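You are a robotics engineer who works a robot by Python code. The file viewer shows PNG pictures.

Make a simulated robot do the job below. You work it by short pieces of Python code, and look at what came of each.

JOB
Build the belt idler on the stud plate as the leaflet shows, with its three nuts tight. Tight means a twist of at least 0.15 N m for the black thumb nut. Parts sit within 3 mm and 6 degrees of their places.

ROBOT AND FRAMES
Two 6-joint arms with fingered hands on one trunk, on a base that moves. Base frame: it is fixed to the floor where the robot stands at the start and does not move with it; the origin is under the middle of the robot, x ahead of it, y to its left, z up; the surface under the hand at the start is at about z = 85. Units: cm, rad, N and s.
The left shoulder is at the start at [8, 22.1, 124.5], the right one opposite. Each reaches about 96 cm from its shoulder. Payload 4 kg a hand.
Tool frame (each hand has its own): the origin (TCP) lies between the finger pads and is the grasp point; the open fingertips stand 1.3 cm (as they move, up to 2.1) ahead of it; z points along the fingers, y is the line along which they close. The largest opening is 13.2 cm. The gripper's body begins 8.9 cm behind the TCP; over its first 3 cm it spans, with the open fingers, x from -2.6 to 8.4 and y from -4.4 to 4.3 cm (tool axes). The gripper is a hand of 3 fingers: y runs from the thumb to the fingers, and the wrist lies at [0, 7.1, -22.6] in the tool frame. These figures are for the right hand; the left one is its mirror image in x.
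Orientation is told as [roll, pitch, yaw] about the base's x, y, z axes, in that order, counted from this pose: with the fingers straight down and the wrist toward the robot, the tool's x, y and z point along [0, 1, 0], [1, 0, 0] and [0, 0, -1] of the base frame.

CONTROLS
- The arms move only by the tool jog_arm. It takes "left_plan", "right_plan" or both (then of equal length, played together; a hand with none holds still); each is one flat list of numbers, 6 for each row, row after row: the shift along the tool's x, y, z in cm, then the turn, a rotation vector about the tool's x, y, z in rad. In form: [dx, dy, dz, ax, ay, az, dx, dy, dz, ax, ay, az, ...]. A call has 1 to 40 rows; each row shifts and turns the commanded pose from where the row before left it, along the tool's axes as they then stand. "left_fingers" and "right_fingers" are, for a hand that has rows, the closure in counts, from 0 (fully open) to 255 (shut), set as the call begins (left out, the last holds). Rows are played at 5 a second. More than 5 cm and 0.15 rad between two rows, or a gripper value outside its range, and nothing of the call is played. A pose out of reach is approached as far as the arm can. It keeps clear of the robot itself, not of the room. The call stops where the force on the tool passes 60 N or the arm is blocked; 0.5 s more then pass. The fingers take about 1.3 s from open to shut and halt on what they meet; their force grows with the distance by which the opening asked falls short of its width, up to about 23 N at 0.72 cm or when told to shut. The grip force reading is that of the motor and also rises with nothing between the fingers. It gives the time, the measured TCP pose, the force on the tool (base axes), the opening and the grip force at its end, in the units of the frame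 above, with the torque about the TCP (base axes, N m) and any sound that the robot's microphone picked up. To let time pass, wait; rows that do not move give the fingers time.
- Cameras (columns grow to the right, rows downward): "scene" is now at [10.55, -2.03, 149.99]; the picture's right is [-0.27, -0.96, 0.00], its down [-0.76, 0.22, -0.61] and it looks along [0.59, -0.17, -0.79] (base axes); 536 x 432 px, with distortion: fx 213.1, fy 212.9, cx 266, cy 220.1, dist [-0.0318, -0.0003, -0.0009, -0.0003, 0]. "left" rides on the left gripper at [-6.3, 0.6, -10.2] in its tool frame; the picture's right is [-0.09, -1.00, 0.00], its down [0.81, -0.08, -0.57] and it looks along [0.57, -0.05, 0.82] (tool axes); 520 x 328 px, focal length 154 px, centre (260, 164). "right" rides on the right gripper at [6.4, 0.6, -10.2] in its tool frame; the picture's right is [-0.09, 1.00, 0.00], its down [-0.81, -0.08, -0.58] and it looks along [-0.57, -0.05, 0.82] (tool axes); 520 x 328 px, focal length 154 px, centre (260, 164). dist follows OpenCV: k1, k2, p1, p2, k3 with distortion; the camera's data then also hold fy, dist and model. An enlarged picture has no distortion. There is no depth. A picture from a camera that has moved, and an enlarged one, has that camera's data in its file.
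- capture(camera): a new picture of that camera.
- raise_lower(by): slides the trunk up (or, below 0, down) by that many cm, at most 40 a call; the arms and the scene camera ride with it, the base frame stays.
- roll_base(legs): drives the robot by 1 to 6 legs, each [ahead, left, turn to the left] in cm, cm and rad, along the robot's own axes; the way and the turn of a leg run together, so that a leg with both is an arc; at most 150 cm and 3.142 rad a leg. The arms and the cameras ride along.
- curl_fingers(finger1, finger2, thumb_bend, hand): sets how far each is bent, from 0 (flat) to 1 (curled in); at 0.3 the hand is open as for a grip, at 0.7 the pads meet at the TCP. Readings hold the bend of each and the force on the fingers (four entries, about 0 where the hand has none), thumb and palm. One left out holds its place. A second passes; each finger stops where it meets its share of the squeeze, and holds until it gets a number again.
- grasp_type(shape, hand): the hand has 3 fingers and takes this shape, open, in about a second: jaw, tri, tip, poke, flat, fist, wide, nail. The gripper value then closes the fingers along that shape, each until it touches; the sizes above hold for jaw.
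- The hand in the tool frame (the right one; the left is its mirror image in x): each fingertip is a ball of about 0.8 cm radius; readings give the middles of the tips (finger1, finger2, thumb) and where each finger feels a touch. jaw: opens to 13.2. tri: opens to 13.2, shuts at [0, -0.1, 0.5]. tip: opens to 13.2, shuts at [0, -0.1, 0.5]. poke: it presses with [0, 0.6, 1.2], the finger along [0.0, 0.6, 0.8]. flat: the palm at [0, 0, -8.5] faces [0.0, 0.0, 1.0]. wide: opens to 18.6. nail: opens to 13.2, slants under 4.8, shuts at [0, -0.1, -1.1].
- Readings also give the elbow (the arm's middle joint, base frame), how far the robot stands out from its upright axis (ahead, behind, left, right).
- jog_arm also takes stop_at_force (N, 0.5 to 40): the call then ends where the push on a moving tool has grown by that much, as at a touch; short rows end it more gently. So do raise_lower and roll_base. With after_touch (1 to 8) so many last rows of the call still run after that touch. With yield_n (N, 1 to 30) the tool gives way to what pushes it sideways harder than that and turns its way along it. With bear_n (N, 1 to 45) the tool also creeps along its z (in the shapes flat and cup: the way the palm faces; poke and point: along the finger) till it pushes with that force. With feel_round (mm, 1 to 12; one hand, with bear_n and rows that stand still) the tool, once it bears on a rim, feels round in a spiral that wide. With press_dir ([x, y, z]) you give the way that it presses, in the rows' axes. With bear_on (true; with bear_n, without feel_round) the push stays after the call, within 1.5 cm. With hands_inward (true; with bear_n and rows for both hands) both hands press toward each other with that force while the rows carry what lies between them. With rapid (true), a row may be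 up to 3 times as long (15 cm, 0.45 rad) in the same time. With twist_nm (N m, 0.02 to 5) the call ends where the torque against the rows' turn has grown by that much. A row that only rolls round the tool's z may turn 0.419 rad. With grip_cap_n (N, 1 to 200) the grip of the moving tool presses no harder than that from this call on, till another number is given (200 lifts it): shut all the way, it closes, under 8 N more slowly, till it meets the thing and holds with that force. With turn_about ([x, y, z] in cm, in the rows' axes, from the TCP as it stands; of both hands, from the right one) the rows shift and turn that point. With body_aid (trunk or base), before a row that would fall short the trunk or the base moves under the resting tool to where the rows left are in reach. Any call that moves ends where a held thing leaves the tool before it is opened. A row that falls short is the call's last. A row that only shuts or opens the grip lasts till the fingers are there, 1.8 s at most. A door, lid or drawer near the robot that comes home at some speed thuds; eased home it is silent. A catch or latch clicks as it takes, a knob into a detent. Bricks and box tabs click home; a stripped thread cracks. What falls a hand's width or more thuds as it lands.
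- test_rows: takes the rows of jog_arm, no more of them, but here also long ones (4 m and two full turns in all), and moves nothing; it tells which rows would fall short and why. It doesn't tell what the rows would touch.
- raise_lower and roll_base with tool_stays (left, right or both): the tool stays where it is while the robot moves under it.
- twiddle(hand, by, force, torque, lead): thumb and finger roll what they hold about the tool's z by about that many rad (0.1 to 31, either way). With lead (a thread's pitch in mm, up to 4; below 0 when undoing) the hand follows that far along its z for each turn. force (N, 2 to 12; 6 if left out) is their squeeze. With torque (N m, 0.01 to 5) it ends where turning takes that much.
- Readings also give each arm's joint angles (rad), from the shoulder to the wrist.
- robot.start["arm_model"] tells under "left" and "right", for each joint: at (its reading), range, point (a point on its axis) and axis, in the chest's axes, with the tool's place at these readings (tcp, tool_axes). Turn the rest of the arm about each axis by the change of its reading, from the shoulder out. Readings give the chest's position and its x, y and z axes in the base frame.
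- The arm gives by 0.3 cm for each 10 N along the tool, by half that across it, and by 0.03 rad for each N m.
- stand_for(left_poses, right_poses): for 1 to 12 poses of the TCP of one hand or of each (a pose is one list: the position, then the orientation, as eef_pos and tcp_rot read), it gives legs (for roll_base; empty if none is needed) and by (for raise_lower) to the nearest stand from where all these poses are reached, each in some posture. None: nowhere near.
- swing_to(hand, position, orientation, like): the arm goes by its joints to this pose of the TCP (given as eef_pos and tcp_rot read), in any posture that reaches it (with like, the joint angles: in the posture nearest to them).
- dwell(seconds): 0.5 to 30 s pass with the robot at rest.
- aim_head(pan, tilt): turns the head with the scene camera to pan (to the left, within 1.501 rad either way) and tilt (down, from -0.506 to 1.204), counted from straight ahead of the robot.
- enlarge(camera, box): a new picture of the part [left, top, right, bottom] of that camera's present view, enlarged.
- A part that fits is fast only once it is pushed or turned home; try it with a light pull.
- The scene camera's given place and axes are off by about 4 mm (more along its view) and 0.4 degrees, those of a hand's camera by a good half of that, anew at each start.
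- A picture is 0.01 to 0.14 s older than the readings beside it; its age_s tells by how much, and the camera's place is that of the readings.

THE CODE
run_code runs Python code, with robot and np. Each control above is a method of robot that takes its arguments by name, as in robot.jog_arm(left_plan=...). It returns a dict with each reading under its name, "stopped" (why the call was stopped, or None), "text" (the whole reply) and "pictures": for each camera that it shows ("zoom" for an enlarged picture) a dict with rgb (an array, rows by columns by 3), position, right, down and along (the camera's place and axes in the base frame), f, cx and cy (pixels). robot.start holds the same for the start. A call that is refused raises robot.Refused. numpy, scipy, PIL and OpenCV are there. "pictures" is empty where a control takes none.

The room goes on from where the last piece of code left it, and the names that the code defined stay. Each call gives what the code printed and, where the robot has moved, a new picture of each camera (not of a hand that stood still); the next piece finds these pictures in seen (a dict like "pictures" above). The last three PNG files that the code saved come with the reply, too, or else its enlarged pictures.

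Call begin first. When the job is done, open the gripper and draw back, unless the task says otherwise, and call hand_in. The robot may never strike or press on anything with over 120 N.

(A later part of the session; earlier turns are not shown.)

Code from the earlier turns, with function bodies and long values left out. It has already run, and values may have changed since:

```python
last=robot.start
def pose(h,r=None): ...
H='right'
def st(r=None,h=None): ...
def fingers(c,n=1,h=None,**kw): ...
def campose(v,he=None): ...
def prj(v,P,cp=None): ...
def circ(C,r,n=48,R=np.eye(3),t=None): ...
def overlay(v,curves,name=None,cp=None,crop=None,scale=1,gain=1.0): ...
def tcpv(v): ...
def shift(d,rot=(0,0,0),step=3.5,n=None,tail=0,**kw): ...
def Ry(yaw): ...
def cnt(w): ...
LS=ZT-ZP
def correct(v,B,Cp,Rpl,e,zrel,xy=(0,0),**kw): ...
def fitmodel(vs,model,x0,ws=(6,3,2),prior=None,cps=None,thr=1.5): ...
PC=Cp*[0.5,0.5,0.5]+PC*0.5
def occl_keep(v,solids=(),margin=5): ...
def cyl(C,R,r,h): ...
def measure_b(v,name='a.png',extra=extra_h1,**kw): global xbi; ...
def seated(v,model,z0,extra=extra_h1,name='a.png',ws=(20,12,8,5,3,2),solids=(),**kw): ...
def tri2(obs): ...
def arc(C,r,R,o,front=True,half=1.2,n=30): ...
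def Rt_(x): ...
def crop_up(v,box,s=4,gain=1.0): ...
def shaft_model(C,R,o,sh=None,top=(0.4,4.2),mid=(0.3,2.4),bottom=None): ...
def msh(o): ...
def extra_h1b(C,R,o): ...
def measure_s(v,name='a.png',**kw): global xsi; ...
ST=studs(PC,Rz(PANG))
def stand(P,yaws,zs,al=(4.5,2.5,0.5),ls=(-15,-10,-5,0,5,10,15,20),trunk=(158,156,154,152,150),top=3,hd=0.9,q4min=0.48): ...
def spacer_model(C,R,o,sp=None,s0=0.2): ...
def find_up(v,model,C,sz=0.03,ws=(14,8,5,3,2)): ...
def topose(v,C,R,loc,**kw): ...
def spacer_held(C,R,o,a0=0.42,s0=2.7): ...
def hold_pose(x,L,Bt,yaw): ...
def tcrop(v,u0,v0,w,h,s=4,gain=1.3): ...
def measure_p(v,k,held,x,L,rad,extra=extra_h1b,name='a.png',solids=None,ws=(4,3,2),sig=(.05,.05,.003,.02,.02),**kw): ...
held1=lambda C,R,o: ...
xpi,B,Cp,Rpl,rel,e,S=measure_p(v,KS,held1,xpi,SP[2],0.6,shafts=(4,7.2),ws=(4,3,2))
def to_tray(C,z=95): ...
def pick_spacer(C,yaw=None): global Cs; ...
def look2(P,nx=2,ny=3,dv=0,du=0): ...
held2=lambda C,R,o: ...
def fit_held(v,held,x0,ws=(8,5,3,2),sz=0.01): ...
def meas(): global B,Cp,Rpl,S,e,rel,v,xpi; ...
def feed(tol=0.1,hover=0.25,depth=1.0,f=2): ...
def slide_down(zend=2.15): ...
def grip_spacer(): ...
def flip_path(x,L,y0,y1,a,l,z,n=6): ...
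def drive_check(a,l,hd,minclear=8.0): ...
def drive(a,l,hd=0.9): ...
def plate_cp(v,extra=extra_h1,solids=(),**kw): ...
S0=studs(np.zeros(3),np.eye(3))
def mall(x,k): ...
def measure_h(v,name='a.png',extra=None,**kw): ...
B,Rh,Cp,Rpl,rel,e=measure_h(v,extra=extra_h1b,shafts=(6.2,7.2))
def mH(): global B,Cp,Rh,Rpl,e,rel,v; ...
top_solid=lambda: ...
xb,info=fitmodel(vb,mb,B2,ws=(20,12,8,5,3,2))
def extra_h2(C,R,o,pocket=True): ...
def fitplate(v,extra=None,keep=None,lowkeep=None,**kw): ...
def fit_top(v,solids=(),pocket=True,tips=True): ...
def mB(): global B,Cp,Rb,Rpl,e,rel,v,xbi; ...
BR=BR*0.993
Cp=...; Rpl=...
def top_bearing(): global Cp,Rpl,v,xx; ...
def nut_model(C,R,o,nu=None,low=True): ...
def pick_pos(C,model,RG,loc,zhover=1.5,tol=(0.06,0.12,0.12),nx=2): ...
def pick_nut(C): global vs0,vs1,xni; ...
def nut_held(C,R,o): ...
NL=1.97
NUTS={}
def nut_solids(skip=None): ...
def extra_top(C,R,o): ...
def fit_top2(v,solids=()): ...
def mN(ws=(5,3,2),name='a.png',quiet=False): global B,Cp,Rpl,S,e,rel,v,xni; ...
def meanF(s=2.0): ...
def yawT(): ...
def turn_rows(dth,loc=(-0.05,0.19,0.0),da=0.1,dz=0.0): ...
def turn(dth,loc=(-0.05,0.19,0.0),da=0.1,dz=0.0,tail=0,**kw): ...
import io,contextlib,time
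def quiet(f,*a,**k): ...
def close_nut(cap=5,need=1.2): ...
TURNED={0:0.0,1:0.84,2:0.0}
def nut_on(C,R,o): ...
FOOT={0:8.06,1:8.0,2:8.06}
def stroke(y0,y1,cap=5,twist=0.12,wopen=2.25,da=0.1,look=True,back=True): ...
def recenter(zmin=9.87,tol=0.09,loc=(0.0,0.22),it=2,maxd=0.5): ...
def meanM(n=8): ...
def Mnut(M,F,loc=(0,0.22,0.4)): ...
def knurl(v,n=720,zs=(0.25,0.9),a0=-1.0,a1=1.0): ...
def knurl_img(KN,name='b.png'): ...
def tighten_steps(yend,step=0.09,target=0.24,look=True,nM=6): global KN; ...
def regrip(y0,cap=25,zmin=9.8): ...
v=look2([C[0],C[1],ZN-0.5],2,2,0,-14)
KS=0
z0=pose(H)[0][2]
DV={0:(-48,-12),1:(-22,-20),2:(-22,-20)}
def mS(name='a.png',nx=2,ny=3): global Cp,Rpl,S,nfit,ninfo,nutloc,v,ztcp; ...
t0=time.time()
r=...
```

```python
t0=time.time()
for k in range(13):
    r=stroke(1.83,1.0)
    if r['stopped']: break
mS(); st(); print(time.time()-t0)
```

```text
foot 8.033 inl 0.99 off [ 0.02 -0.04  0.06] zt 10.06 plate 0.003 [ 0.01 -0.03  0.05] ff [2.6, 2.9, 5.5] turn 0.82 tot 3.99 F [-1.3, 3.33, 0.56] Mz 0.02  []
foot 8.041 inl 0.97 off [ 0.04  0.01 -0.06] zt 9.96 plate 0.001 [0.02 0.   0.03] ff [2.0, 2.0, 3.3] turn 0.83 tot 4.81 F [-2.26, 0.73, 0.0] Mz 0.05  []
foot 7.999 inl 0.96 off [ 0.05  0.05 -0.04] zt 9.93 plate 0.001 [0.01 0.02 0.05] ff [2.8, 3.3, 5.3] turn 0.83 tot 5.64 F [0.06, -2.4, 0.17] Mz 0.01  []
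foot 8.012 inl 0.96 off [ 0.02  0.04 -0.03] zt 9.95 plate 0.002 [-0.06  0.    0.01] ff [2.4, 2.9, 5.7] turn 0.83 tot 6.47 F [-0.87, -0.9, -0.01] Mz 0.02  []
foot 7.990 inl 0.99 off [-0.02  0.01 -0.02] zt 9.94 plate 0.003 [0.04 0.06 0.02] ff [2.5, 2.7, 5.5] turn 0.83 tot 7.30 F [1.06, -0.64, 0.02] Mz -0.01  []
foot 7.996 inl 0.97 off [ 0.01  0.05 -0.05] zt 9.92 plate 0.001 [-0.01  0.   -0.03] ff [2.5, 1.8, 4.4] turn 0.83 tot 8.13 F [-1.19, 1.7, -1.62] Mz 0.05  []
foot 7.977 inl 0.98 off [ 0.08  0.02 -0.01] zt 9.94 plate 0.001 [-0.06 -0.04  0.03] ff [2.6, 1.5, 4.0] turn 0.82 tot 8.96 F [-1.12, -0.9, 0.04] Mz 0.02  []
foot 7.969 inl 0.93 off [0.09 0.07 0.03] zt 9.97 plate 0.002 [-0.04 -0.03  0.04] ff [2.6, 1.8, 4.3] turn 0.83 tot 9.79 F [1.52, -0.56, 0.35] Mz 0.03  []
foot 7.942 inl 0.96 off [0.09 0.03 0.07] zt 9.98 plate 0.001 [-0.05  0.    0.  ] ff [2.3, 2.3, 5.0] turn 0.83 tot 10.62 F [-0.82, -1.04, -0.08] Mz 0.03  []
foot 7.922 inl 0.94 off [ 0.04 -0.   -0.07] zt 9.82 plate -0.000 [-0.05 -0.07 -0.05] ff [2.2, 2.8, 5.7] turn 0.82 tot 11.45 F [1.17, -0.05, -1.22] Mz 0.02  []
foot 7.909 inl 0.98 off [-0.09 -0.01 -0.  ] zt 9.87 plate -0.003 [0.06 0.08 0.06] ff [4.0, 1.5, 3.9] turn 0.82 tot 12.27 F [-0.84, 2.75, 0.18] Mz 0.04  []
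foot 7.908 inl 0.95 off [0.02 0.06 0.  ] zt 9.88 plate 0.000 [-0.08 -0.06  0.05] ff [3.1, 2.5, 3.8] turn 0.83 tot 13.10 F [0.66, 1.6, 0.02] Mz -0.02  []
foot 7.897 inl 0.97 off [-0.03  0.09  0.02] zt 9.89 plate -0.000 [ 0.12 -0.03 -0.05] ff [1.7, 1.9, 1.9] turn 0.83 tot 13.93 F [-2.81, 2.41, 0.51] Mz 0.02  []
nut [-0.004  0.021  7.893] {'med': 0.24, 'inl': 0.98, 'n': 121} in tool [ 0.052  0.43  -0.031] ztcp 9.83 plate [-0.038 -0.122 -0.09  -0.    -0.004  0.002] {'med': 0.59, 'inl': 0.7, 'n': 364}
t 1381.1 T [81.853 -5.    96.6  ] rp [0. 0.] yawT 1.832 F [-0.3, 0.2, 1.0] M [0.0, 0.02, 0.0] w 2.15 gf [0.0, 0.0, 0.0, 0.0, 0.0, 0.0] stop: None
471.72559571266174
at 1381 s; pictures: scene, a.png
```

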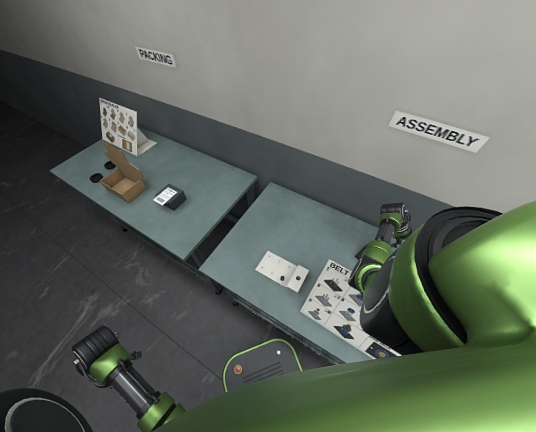

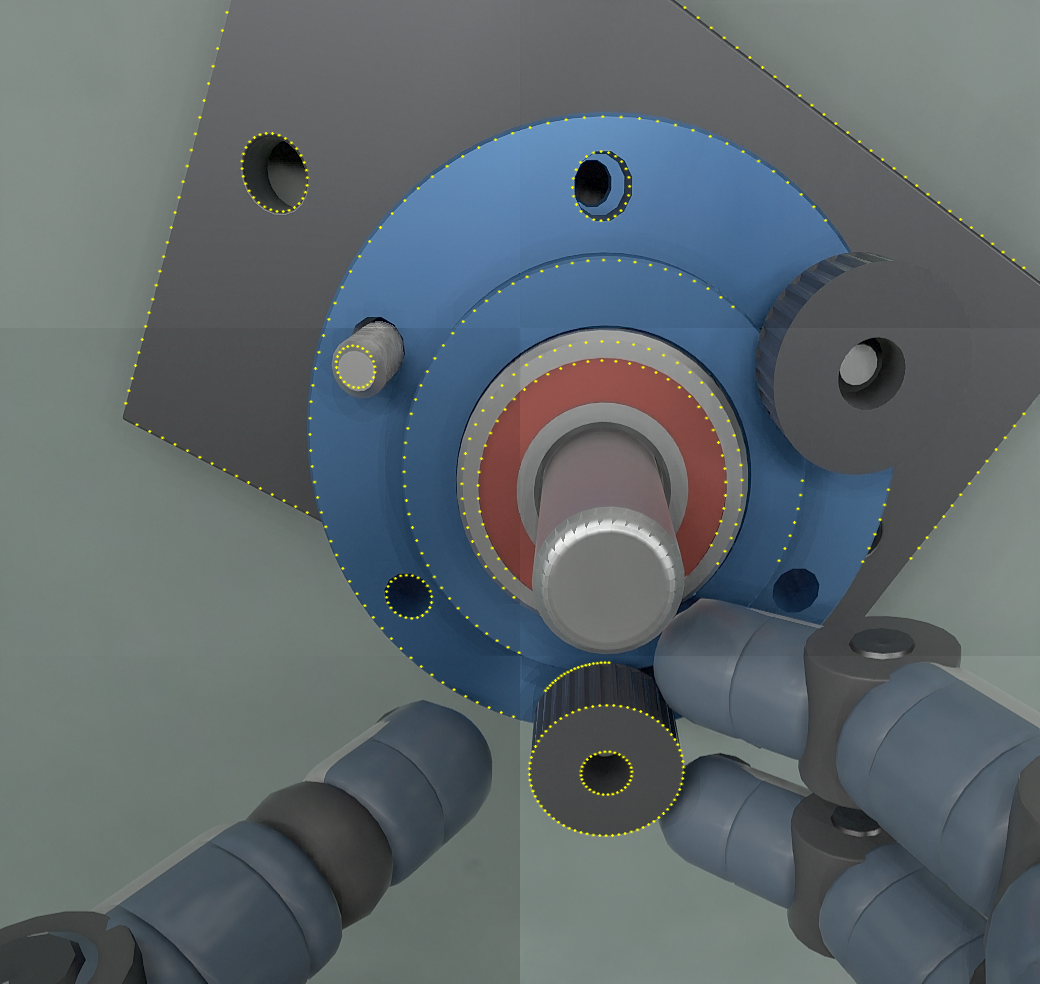

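```python
t0=time.time()
for k in range(14):
    r=stroke(1.83,1.0,cap=5 if k<9 else 9,da=0.1 if k<9 else 0.07)
    if r['stopped']: break
mS(); st(); print(time.time()-t0)
```

```text
foot 7.879 inl 0.97 off [-0.04 -0.06 -0.02] zt 9.85 plate 0.001 [ 0.05 -0.08 -0.04] ff [2.1, 2.1, 3.8] turn 0.83 tot 14.76 F [1.08, -0.41, 0.88] Mz 0.03  []
foot 7.875 inl 0.96 off [-0.04 -0.02 -0.  ] zt 9.87 plate 0.002 [ 0.    0.04 -0.03] ff [2.7, 3.1, 5.0] turn 0.83 tot 15.59 F [-0.44, -2.31, 0.05] Mz 0.02  []
foot 7.881 inl 0.96 off [-0.07 -0.07  0.08] zt 9.95 plate 0.003 [-0.08 -0.07  0.04] ff [1.6, 3.2, 4.8] turn 0.83 tot 16.41 F [1.24, -0.38, 0.23] Mz 0.01  []
foot 7.860 inl 0.99 off [ 0.03 -0.05  0.01] zt 9.88 plate 0.003 [ 0.05 -0.03 -0.06] ff [1.6, 1.3, 3.7] turn 0.83 tot 17.24 F [0.99, -0.33, -0.31] Mz 0.03  []
foot 7.850 inl 0.98 off [-0.06 -0.05  0.07] zt 9.94 plate 0.002 [-0.03 -0.02  0.03] ff [1.4, 2.1, 3.1] turn 0.82 tot 18.06 F [0.79, 2.4, 0.19] Mz 0.04  []
foot 7.845 inl 0.97 off [-0.07 -0.08  0.05] zt 9.92 plate 0.002 [-0.07 -0.01  0.02] ff [1.3, 1.6, 2.9] turn 0.82 tot 18.88 F [1.06, 1.9, 0.01] Mz 0.02  []
foot 7.828 inl 0.97 off [-0.06  0.02  0.07] zt 9.94 plate 0.003 [ 0.08 -0.07 -0.01] ff [1.5, 2.8, 4.4] turn 0.83 tot 19.71 F [2.01, 1.19, -0.04] Mz 0.03  []
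foot 7.819 inl 0.97 off [ 0.06  0.04 -0.05] zt 9.82 plate 0.001 [-0.04  0.04 -0.03] ff [1.3, 1.9, 2.3] turn 0.83 tot 20.55 F [-0.79, -0.78, 0.15] Mz 0.0  []
foot 7.810 inl 0.98 off [-0.01  0.08  0.05] zt 9.92 plate 0.000 [-0.01 -0.09  0.02] ff [1.3, 1.9, 3.1] turn 0.83 tot 21.38 F [0.5, 1.11, 0.11] Mz 0.02  []
foot 7.806 inl 0.98 off [-0.06  0.08  0.01] zt 9.88 plate 0.000 [ 0.02 -0.   -0.07] ff [2.6, 3.0, 6.2] turn 0.83 tot 22.20 F [-2.21, 1.76, 0.45] Mz 0.03  []
foot 7.789 inl 0.96 off [-0.01  0.08 -0.04] zt 9.83 plate 0.000 [-0.1  -0.05 -0.06] ff [6.3, 4.3, 8.0] turn 0.82 tot 23.02 F [1.2, 1.73, 0.48] Mz 0.02  []
foot 7.758 inl 0.98 off [ 0.05 -0.01  0.01] zt 9.88 plate -0.002 [-0.05 -0.01  0.07] ff [4.3, 4.9, 9.4] turn 0.82 tot 23.84 F [-0.15, -0.47, -0.05] Mz 0.01  []
foot 7.741 inl 0.98 off [ 0.07 -0.04  0.04] zt 9.91 plate 0.000 [-0.02 -0.04 -0.04] ff [3.6, 3.4, 8.6] turn 0.82 tot 24.65 F [0.74, -2.56, 0.13] Mz 0.06  []
foot 7.752 inl 0.98 off [-0.02 -0.06  0.03] zt 9.90 plate 0.003 [ 0.05 -0.02  0.05] ff [2.1, 3.3, 5.6] turn 0.82 tot 25.47 F [2.44, 0.02, -0.23] Mz 0.04  []
nut [-0.003  0.036  7.742] {'med': 0.25, 'inl': 0.98, 'n': 121} in tool [-0.024  0.089  0.177] ztcp 9.89 plate [-0.095 -0.033 -0.017  0.001 -0.003  0.001] {'med': 0.53, 'inl': 0.82, 'n': 374}
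t 1495.5 T [81.76  -4.704 96.73 ] rp [ 0.006 -0.002] yawT 1.833 F [0.2, 0.6, 0.3] M [0.04, -0.01, -0.03] w 2.26 gf [0.0, 0.1, 0.1, 0.0, 0.0, 0.0] stop: None
613.3620834350586
at 1495 s; pictures: scene, right, a.png
```

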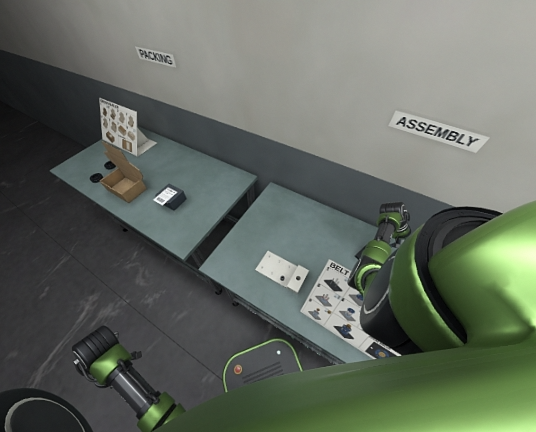

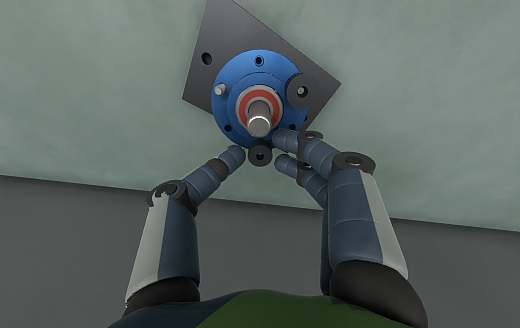

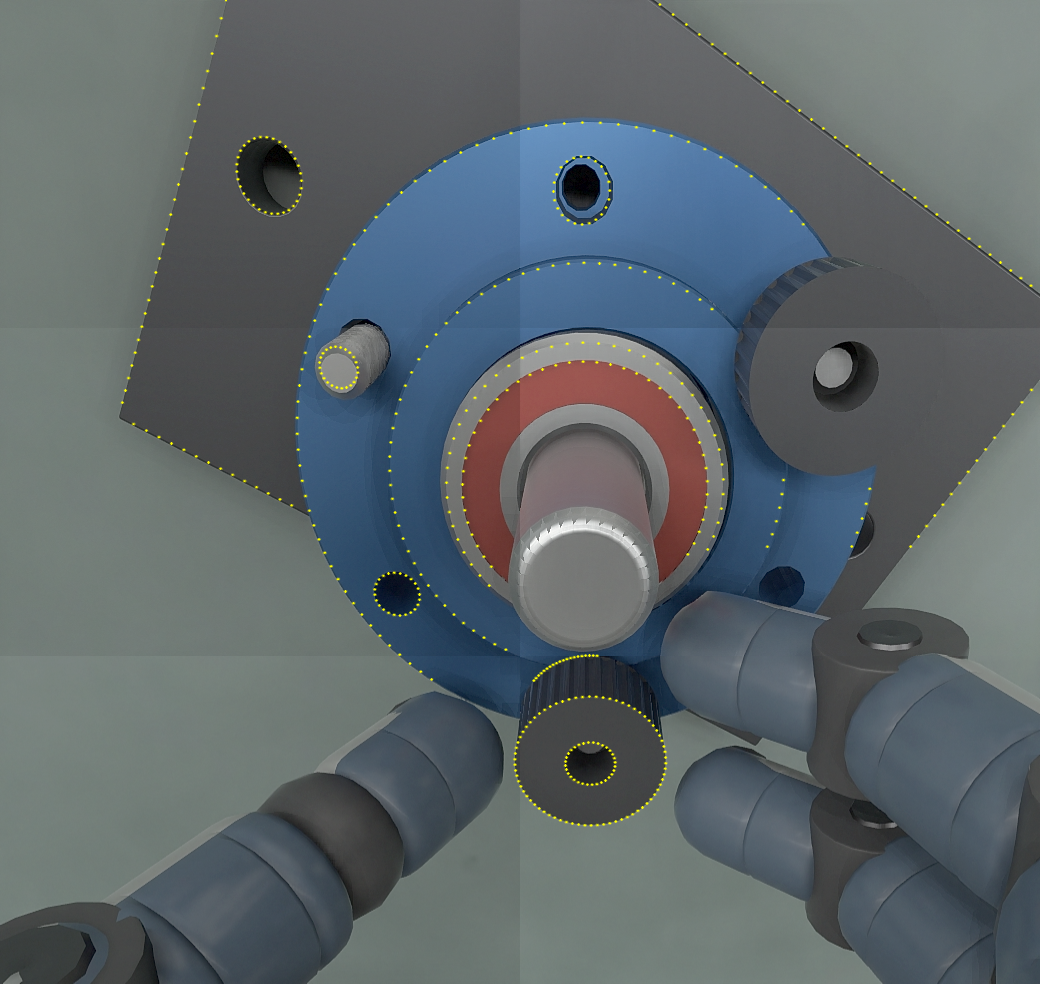

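```python
def seat_strokes(y0,y1,n=8,thr=0.085,cap=12):
    for k in range(n):
        r=stroke(y0,y1,cap=cap,da=0.06,twist=0.2,back=False)
        M,s,F=meanM(6); m=Mnut(M,F); print('   twist %.3f'%m)
        if m>thr or r['stopped']: return m
        fingers(cnt(2.25)); r=turn(y0-yawT(),loc=(0,0.22,0),da=0.14,stop_at_force=4)
        if r['stopped']: return m
t0=time.time()
m=seat_strokes(1.83,1.0,9); mS(); st(); print(time.time()-t0)
```

```text
foot 7.748 inl 0.98 off [-0.03 -0.02 -0.01] zt 9.86 plate 0.001 [ 0.01 -0.03  0.06] ff [2.7, 4.0, 8.1] turn 0.83 tot 26.31 F [-2.04, 2.57, 0.14] Mz 0.03  []
   twist 0.017
foot 7.734 inl 0.93 off [-0.05 -0.02 -0.  ] zt 9.87 plate -0.000 [ 0.07 -0.08 -0.08] ff [2.3, 3.6, 6.8] turn 0.83 tot 27.13 F [-2.5, -0.35, 0.23] Mz 0.03  []
   twist 0.038
foot 7.729 inl 0.93 off [-0.    0.08 -0.09] zt 9.78 plate 0.004 [0.   0.04 0.02] ff [8.4, 4.4, 9.6] turn 0.81 tot 27.95 F [-1.58, 0.76, -0.24] Mz 0.06  []
   twist 0.059
foot 7.703 inl 0.95 off [0.02 0.04 0.03] zt 9.90 plate 0.005 [ 0.1   0.08 -0.09] ff [4.9, 6.3, 10.5] turn 0.83 tot 28.77 F [-2.63, -0.94, 0.03] Mz 0.08  []
   twist 0.115
nut [-0.033  0.024  7.702] {'med': 0.26, 'inl': 0.93, 'n': 121} in tool [0.07  0.144 0.204] ztcp 9.88 plate [-0.057 -0.004 -0.047 -0.001 -0.002 -0.008] {'med': 0.53, 'inl': 0.75, 'n': 380}
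t 1543.8 T [81.74  -4.791 96.68 ] rp [0.003 0.011] yawT 1.006 F [-1.2, -0.7, 0.1] M [0.05, 0.01, 0.12] w 1.33 gf [8.9, 5.2, 0.0, 0.1, 11.9, 0.0] stop: None
308.24526596069336
at 1544 s; pictures: scene, right, a.png
```

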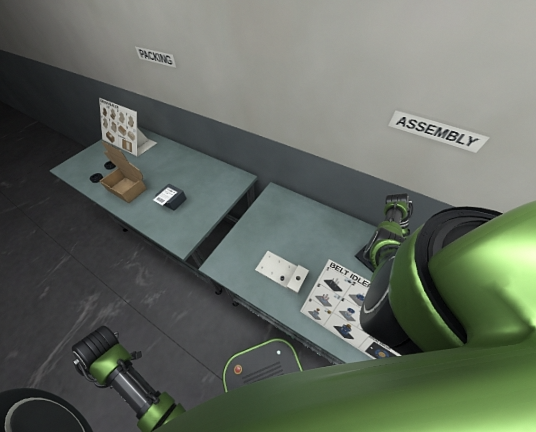

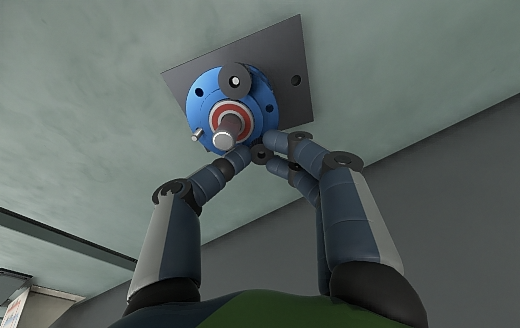

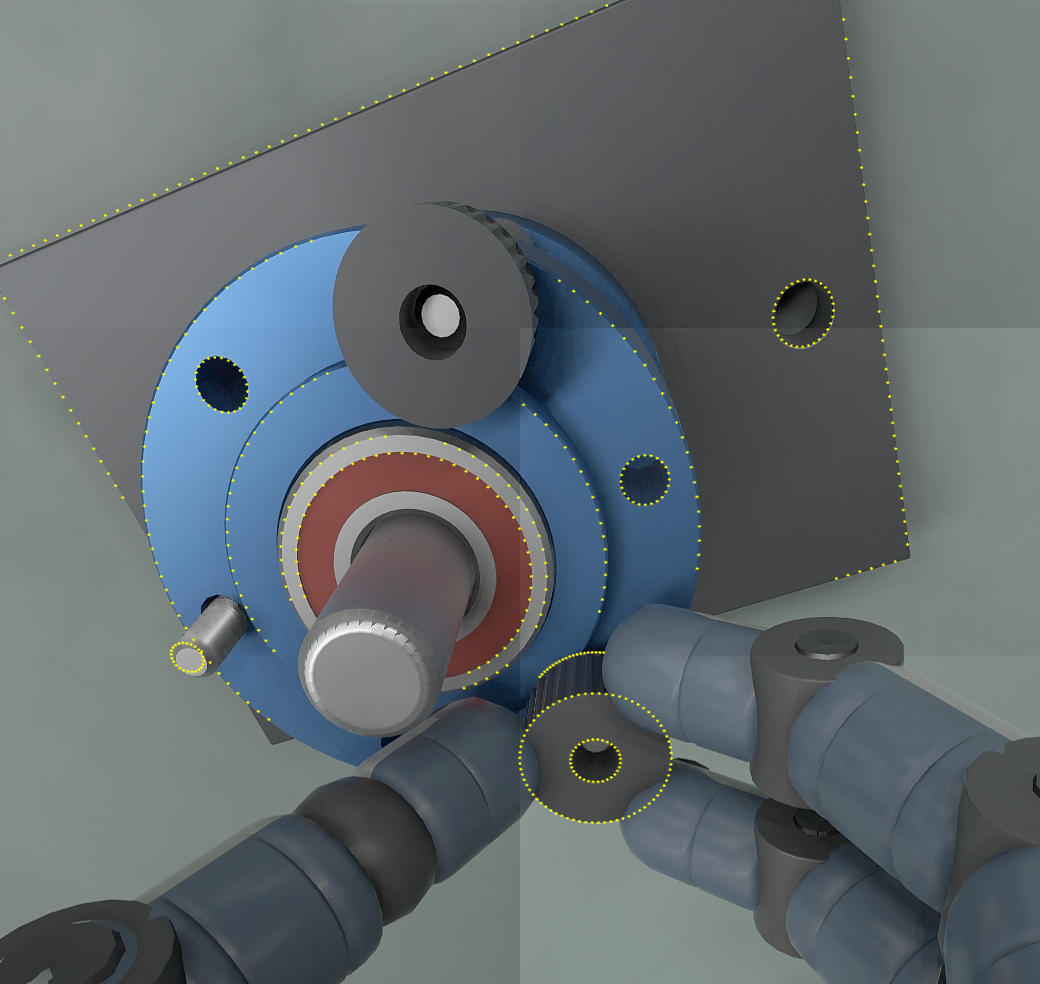

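```python
t0=time.time()
regrip(1.83)
m=tighten_steps(1.0,step=0.14,target=0.22); print(m,time.time()-t0)
```

```text
(array([-0.   , -0.   , -0.055]), np.float64(9.745297193118224))
closed [ 0.062 -0.05  -0.103] [ 2.337 -2.875 -0.193] -0.097 [15.9, 10.1, 0.0, 0.0, 23.0, 0.1] 23.3
yaw 1.691 F [ 1.8 -2.3  0. ] Mnut 0.101 [15.1, 13.1, 22.1] plate -0.006 foot 7.700 loc [0.03 0.26 0.05]
yaw 1.550 F [ 2.6 -1.2 -0.1] Mnut 0.103 [15.5, 13.9, 21.3] plate -0.002 foot 7.695 loc [0.03 0.27 0.07]
yaw 1.415 F [ 2.6 -1.7  0.1] Mnut 0.148 [16.1, 14.7, 21.8] plate -0.004 foot 7.700 loc [0.02 0.24 0.05]
yaw 1.271 F [ 3.2 -0.6 -0.8] Mnut 0.145 [16.8, 15.4, 20.9] plate -0.001 foot 7.703 loc [0.02 0.25 0.06]
yaw 1.137 F [ 2.5 -0.1 -0.1] Mnut 0.169 [18.0, 15.2, 20.9] plate -0.002 foot 7.699 loc [0.02 0.25 0.04]
yaw 0.998 F [ 2.3 -1.1  0.1] Mnut 0.175 [18.1, 14.8, 21.6] plate -0.008 foot 7.689 loc [0.   0.23 0.06]
0.17517994461312822 234.63296389579773
at 1582 s; pictures: scene, b.png
```

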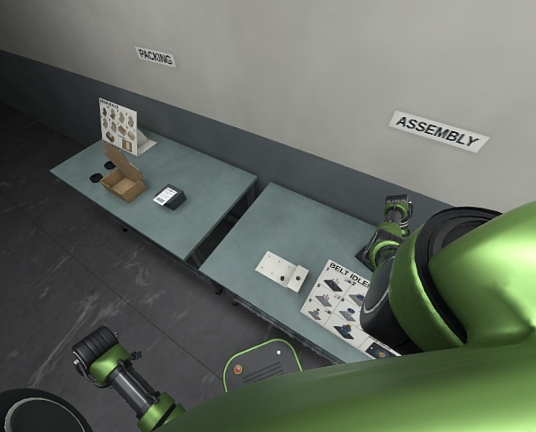

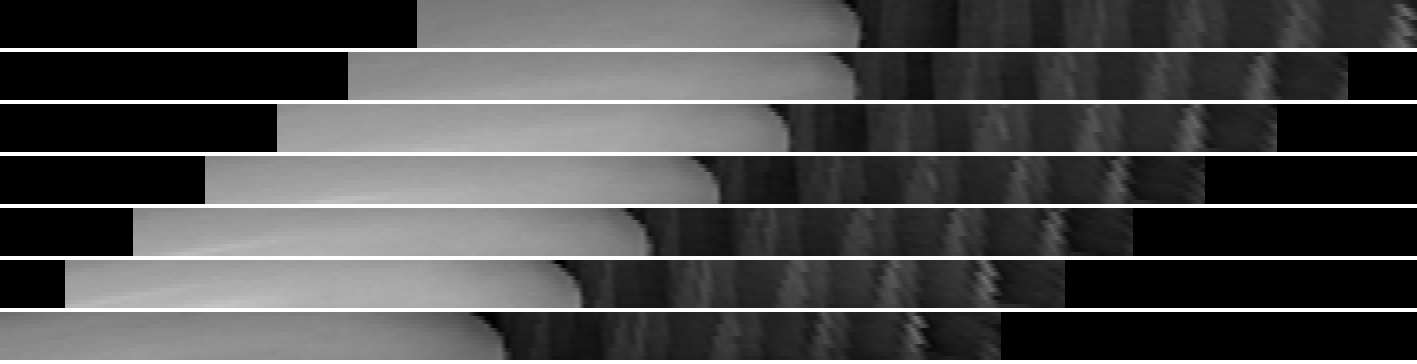

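```python
t0=time.time()
regrip(1.76,zmin=9.85)
m=tighten_steps(1.0,step=0.13,target=0.225); print(m,time.time()-t0)
```

```text
(array([-0.018, -0.054,  0.003]), np.float64(9.853138096587415))
closed [ 0.037 -0.003 -0.015] [-1.022 -1.595  0.06 ] -0.017 [10.0, 11.9, 0.1, 0.0, 21.5, 0.0] 22.8
yaw 1.630 F [-2.3  0.9 -0.1] Mnut 0.061 [13.4, 13.4, 21.1] plate -0.005 foot 7.697 loc [-0.04  0.18  0.11]
yaw 1.507 F [-2.4  1.5 -0.1] Mnut 0.176 [17.8, 13.5, 20.2] plate -0.004 foot 7.712 loc [-0.05  0.18  0.11]
yaw 1.373 F [-2.6  2.  -0. ] Mnut 0.191 [20.6, 16.1, 20.7] plate -0.002 foot 7.702 loc [-0.07  0.18  0.09]
yaw 1.241 F [-2.6  2.2 -0.2] Mnut 0.058 [13.3, 17.1, 19.2] plate -0.002 foot 7.700 loc [-0.15  0.18  0.1 ]
yaw 1.115 F [-2.7  2.5  0. ] Mnut 0.149 [13.3, 17.0, 19.0] plate -0.002 foot 7.705 loc [-0.2   0.19  0.07]
yaw 1.002 F [-2.7  2.3  0. ] Mnut 0.204 [13.8, 17.5, 19.4] plate -0.002 foot 7.688 loc [-0.23  0.21  0.09]
0.20395375653918818 247.33387517929077
at 1623 s; pictures: scene, b.png
```

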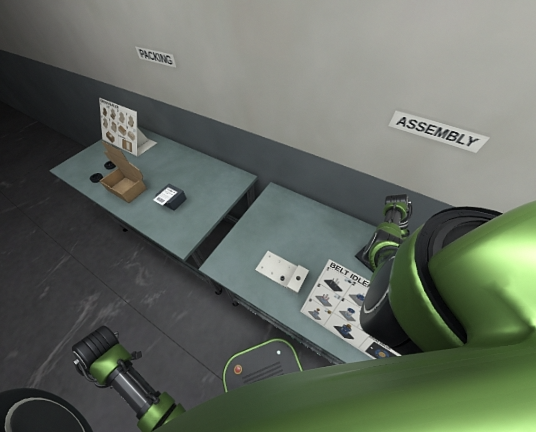

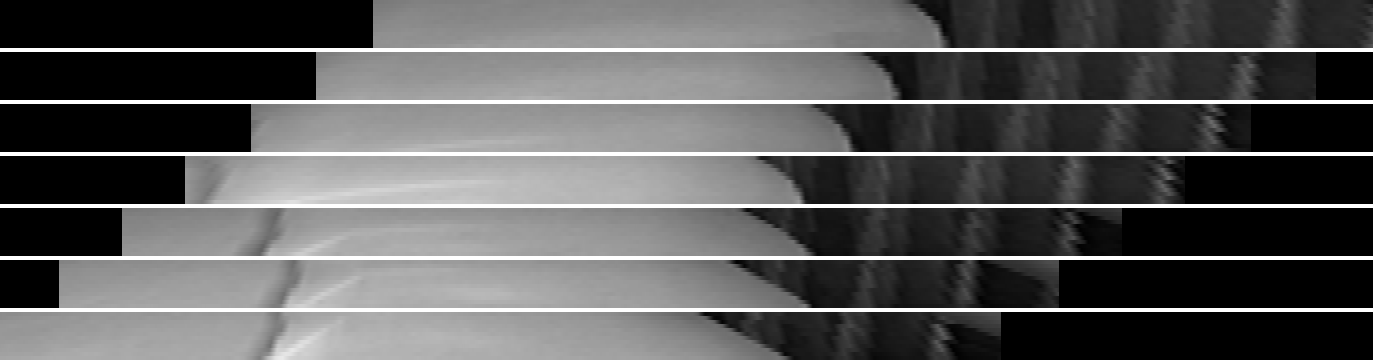

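```python
mS(name='c.png'); print(last['right_fingertips'],last['right_touch'],last['right_bend'])
regrip(1.72,zmin=9.78); print(last['right_fingertips'],last['right_touch'])
m=tighten_steps(1.05,step=0.11,target=0.215); print(m); mS()
```

```text
nut [-0.031  0.019  7.69 ] {'med': 0.34, 'inl': 0.87, 'n': 108} in tool [-0.227  0.214  0.087] ztcp 9.75 plate [-0.124 -0.027  0.134 -0.001 -0.003 -0.003] {'med': 0.35, 'inl': 0.86, 'n': 325}
[[1.15, 0.6, 0.42], [-1.23, 1.34, 0.44], [-0.03, -1.38, 0.26]] [[0.61, 0.56, 0.45], [-0.81, 1.0, 0.53], [-0.06, -0.7, 0.36]] [0.71, 0.67, 0.66]
(array([-0.022, -0.034, -0.017]), np.float64(9.76313026505941))
closed [ 0.028  0.01  -0.035] [-2.84  -1.737  0.227] -0.041 [11.3, 10.7, 0.0, 0.1, 21.4, 0.0] 22.6
[[1.16, 1.11, 0.44], [-1.14, 1.32, 0.4], [0.05, -1.34, 0.26]] [[0.82, 0.78, 0.39], [-0.8, 0.9, 0.42], [-0.12, -0.82, 0.31]]
yaw 1.610 F [-2.2 -0.8 -0.1] Mnut 0.067 [12.7, 10.9, 20.4] plate -0.000 foot 7.700 loc [-0.02  0.22  0.01]
yaw 1.505 F [-1.9 -1.3 -1.3] Mnut 0.127 [12.1, 10.6, 20.1] plate -0.004 foot 7.675 loc [-0.06  0.22  0.07]
yaw 1.394 F [-3.5 -1.4 -0. ] Mnut 0.178 [16.0, 11.5, 21.9] plate -0.001 foot 7.693 loc [-0.09  0.19  0.05]
yaw 1.283 F [-2.6  1.1 -0. ] Mnut 0.091 [12.9, 13.9, 18.7] plate 0.000 foot 7.712 loc [-0.15  0.21  0.03]
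yaw 1.173 F [-4.1  1.7 -1.6] Mnut 0.074 [12.8, 15.6, 18.3] plate -0.002 foot 7.694 loc [-0.18  0.19  0.04]
yaw 1.060 F [-2.6  2.1  0. ] Mnut 0.148 [12.4, 15.8, 17.6] plate -0.001 foot 7.667 loc [-0.22  0.22  0.04]
0.14784950459703317
nut [-0.027  0.028  7.67 ] {'med': 0.29, 'inl': 0.9, 'n': 107} in tool [-0.222  0.222  0.035] ztcp 9.68 plate [-0.011 -0.129  0.109 -0.001 -0.004 -0.001] {'med': 0.46, 'inl': 0.83, 'n': 333}
at 1661 s; pictures: scene, right, c.png, b.png, a.png
```

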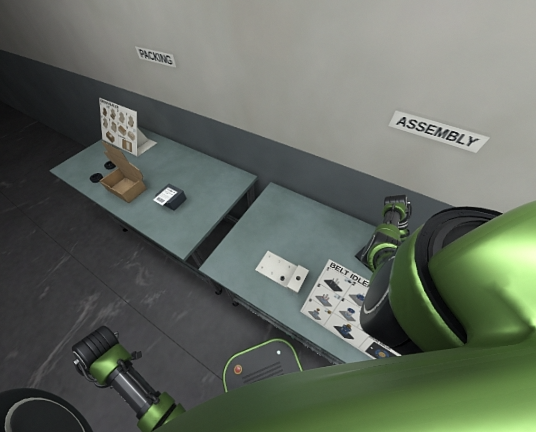

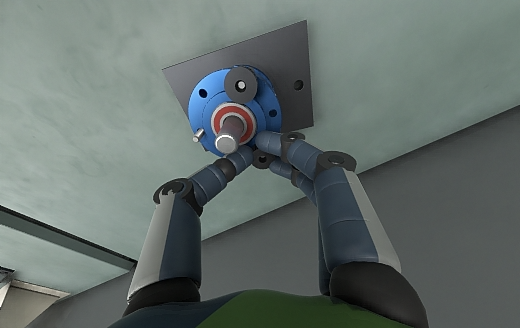

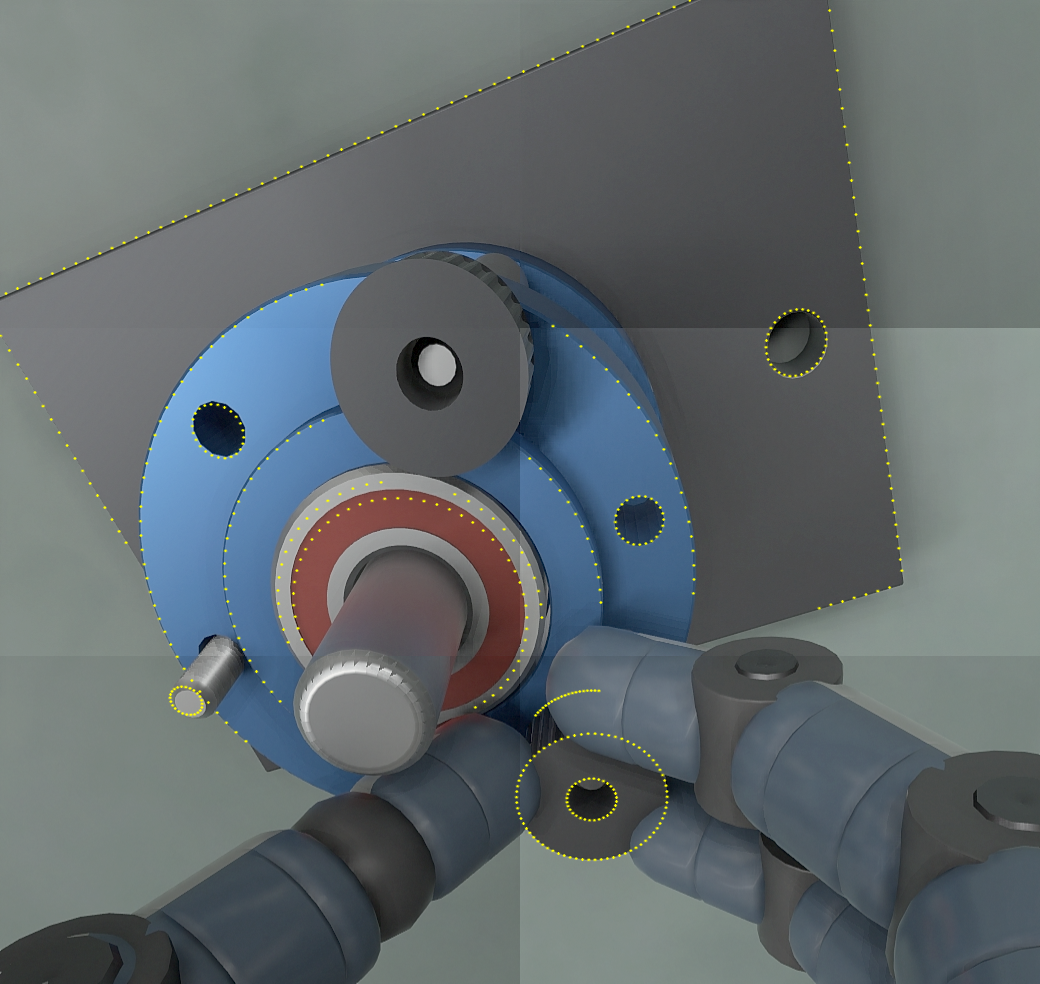

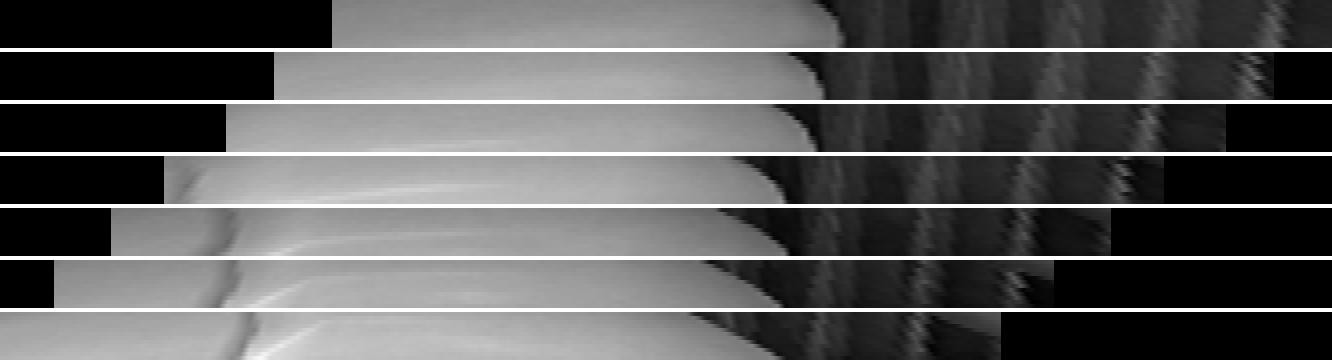

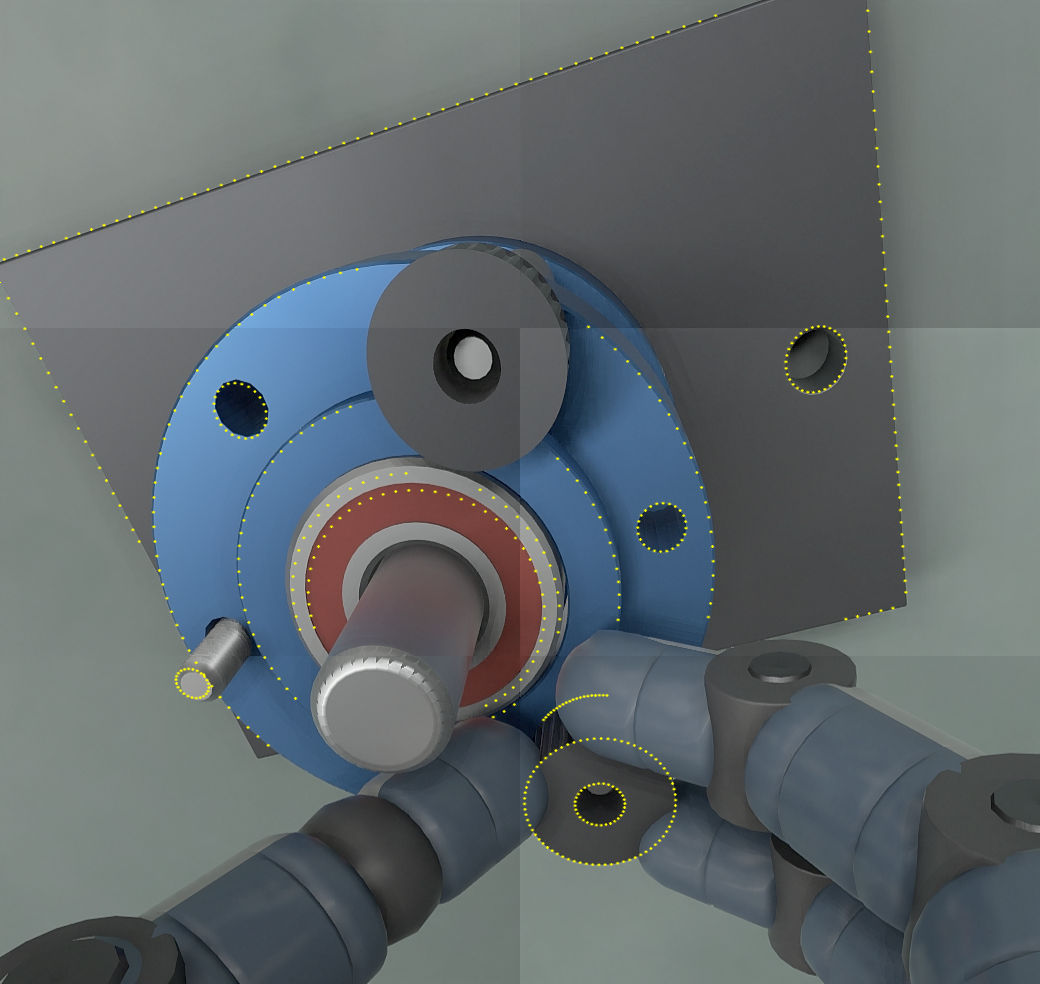

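```python
fingers(cnt(2.4)); turn(1.35-yawT(),loc=(-0.1,0.22,0),da=0.1,stop_at_force=4); mS(name=None)
shift([0,0,2.6],step=0.5,stop_at_force=4); st()
NUTS[0]=0.20
def meas_bearing(name='a.png',dv=-20,du=-10):
    global v,Cp,Rpl,xb
    v=look2(PC+[0,0,8.5],2,3,dv,du)
    keep=occl_keep(v,nut_solids()+[cyl(PC+[0,0,11.5],np.eye(3),0.85,3.0)])
    Cp,Rpl,mod,xx,info=fitplate(v,keep=keep,lowkeep=occl_keep(v,[cyl(PC+[0,0,7.7],np.eye(3),3.85,7.7)]),extra=lambda C,R,o:extra_h2(C,R,o,False),shafts=None)
    def bm(x,k=0):
        R=Rpl@Rt_(x[3:5]); C=Cp+Rpl@x[:3]; out=[]
        for r_ in BR[:3]:
            P=circ(C,r_,72,R); mk=keep(prj(v,circ(Cp+Rpl@[0,0,8.48],r_,72,Rpl))); ii=np.where(mk)[0]
            for seg in np.split(ii,np.where(np.diff(ii)>1)[0]+1):
                if len(seg)>=3: out.append((P[seg],False))
        return out
    x0=np.array([0.0,0.0,8.48,0,0]); xb,ib=fitmodel(v,bm,x0,ws=(10,6,3,2),prior=(x0,np.array([.2,.2,.3,.1,.1])))
    print('plate',xx,info,'bearing',xb,ib); overlay(v,mod+bm(xb),name,gain=1.3)
print(BR); meas_bearing()
```

```text
nut [-0.032  0.014  7.7  ] {'med': 0.25, 'inl': 0.95, 'n': 120} in tool [-0.088  0.25   0.118] ztcp 9.79 plate [ 0.036 -0.062 -0.051 -0.    -0.004 -0.001] {'med': 0.42, 'inl': 0.77, 'n': 365}
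t 1666.5 T [81.357 -4.865 99.03 ] rp [-0.005  0.012] yawT 1.354 F [0.1, 0.1, 0.3] M [-0.03, 0.01, 0.0] w 2.39 gf [0.0, 0.0, 0.0, 0.0, 0.0, 0.0] stop: None
[1.701 1.506 1.047 0.83 ]
plate [-0.077 -0.116  0.01  -0.    -0.001 -0.001] {'med': 0.28, 'inl': 0.82, 'n': 420} bearing [ 0.038 -0.036  8.446 -0.005 -0.005] {'med': 0.18, 'inl': 1.0, 'n': 136}
at 1667 s; pictures: scene, right, a.png
```

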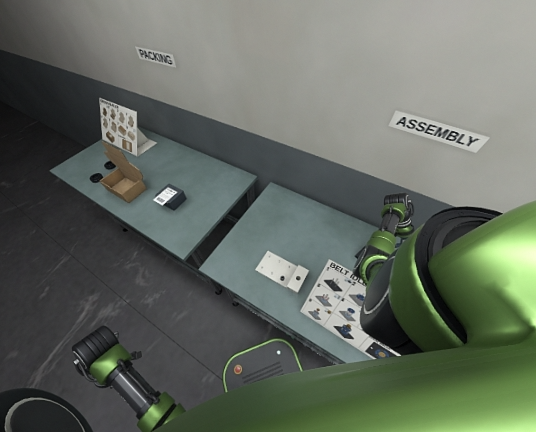

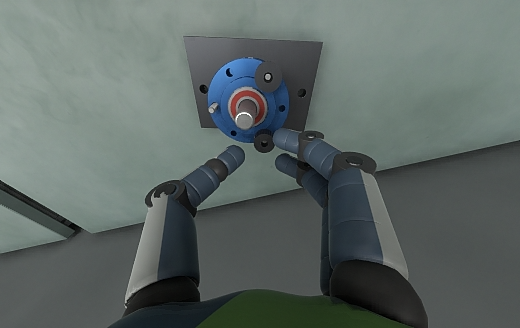

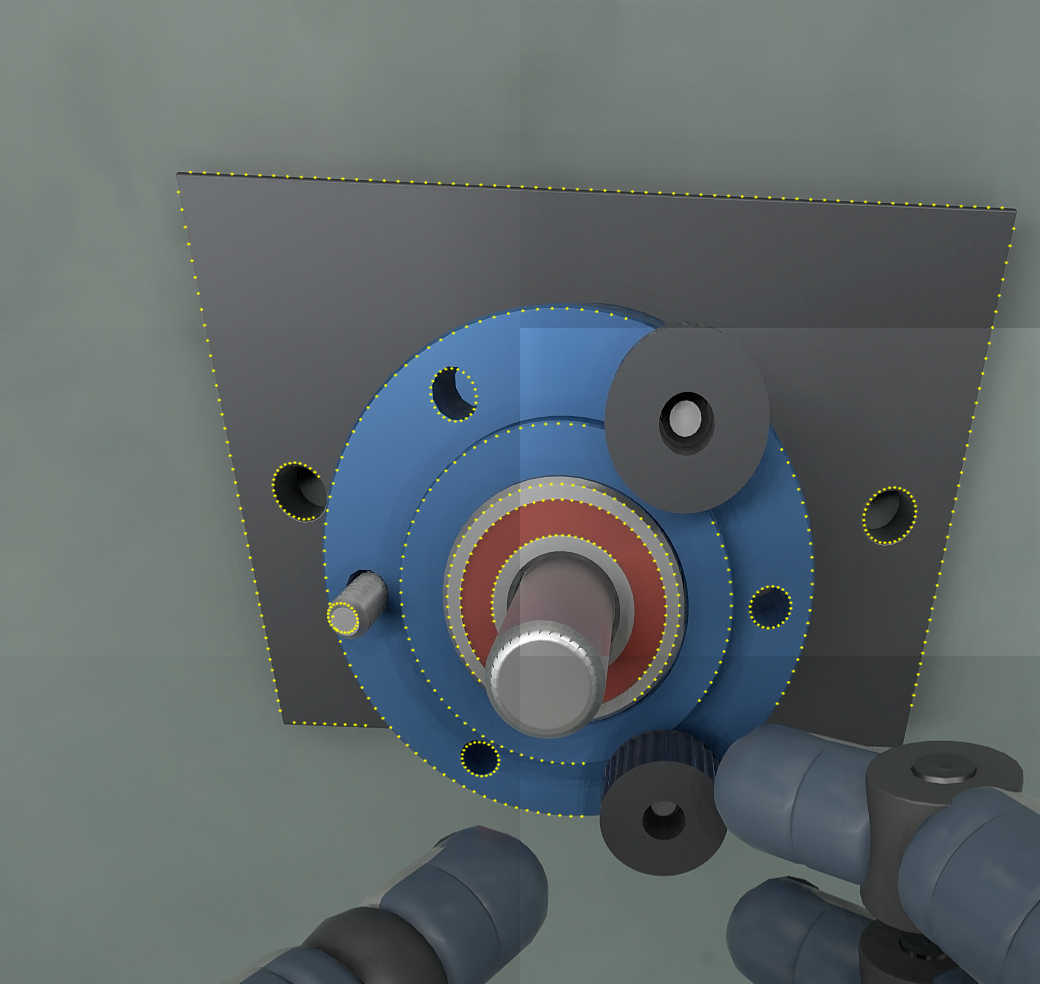

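```python
shift([0,0,4.5],step=1.0); st()
print([(j['range']) for j in robot.start['arm_model']['right']['joints']] if 'joints' in robot.start['arm_model']['right'] else robot.start['arm_model']['right'].keys())
D=np.pi/180
for yaws in ((-56,-40,-25),(-56,-35,-16),(156,175,196),(156,170,185)):
    print(yaws)
    o=stand(ST[2],[y*D for y in yaws],(96.5,100.5),al=(4.5,2.5),ls=(-45,-38,-30,-22,-15,-8,0,8),trunk=(158,155,152),top=4)
```

```text
t 1668.5 T [ 81.456  -4.892 103.46 ] rp [-0.005  0.012] yawT 1.354 F [0.2, -0.1, 0.7] M [0.03, 0.02, 0.01] w 2.34 gf [0.0, 0.0, 0.0, 0.1, 0.0, 0.0] stop: None
dict_keys(['at', 'range', 'point', 'axis', 'slides', 'tcp', 'tool_axes'])
(-56, -40, -25)
(-56, -35, -16)
(156, 175, 196)
(10.3, 2.5, -38, 155, array([ 0.185,  0.802,  0.   ,  0.5  , -0.718, -1.088, -1.733]), 1.23)
(9.8, 2.5, -30, 158, array([ 0.292,  0.576,  0.   ,  0.82 , -0.669, -1.094, -1.891]), 1.21)
(9.3, 4.5, -38, 155, array([ 0.163,  0.702,  0.   ,  0.688, -0.694, -1.169, -1.778]), 1.29)
(9.1, 4.5, -30, 158, array([ 0.271,  0.509,  0.   ,  0.934, -0.66 , -1.143, -1.904]), 1.25)
(156, 170, 185)
(10.7, 2.5, -38, 155, array([ 0.185,  0.802,  0.   ,  0.5  , -0.718, -1.088, -1.733]), 1.23)
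(10.0, 2.5, -30, 158, array([ 0.292,  0.576,  0.   ,  0.82 , -0.669, -1.094, -1.891]), 1.21)
(9.7, 4.5, -38, 155, array([ 0.163,  0.702,  0.   ,  0.688, -0.694, -1.169, -1.778]), 1.29)
(9.3, 4.5, -30, 158, array([ 0.271,  0.509,  0.   ,  0.934, -0.66 , -1.143, -1.904]), 1.25)
at 1668 s; pictures: scene, right
```

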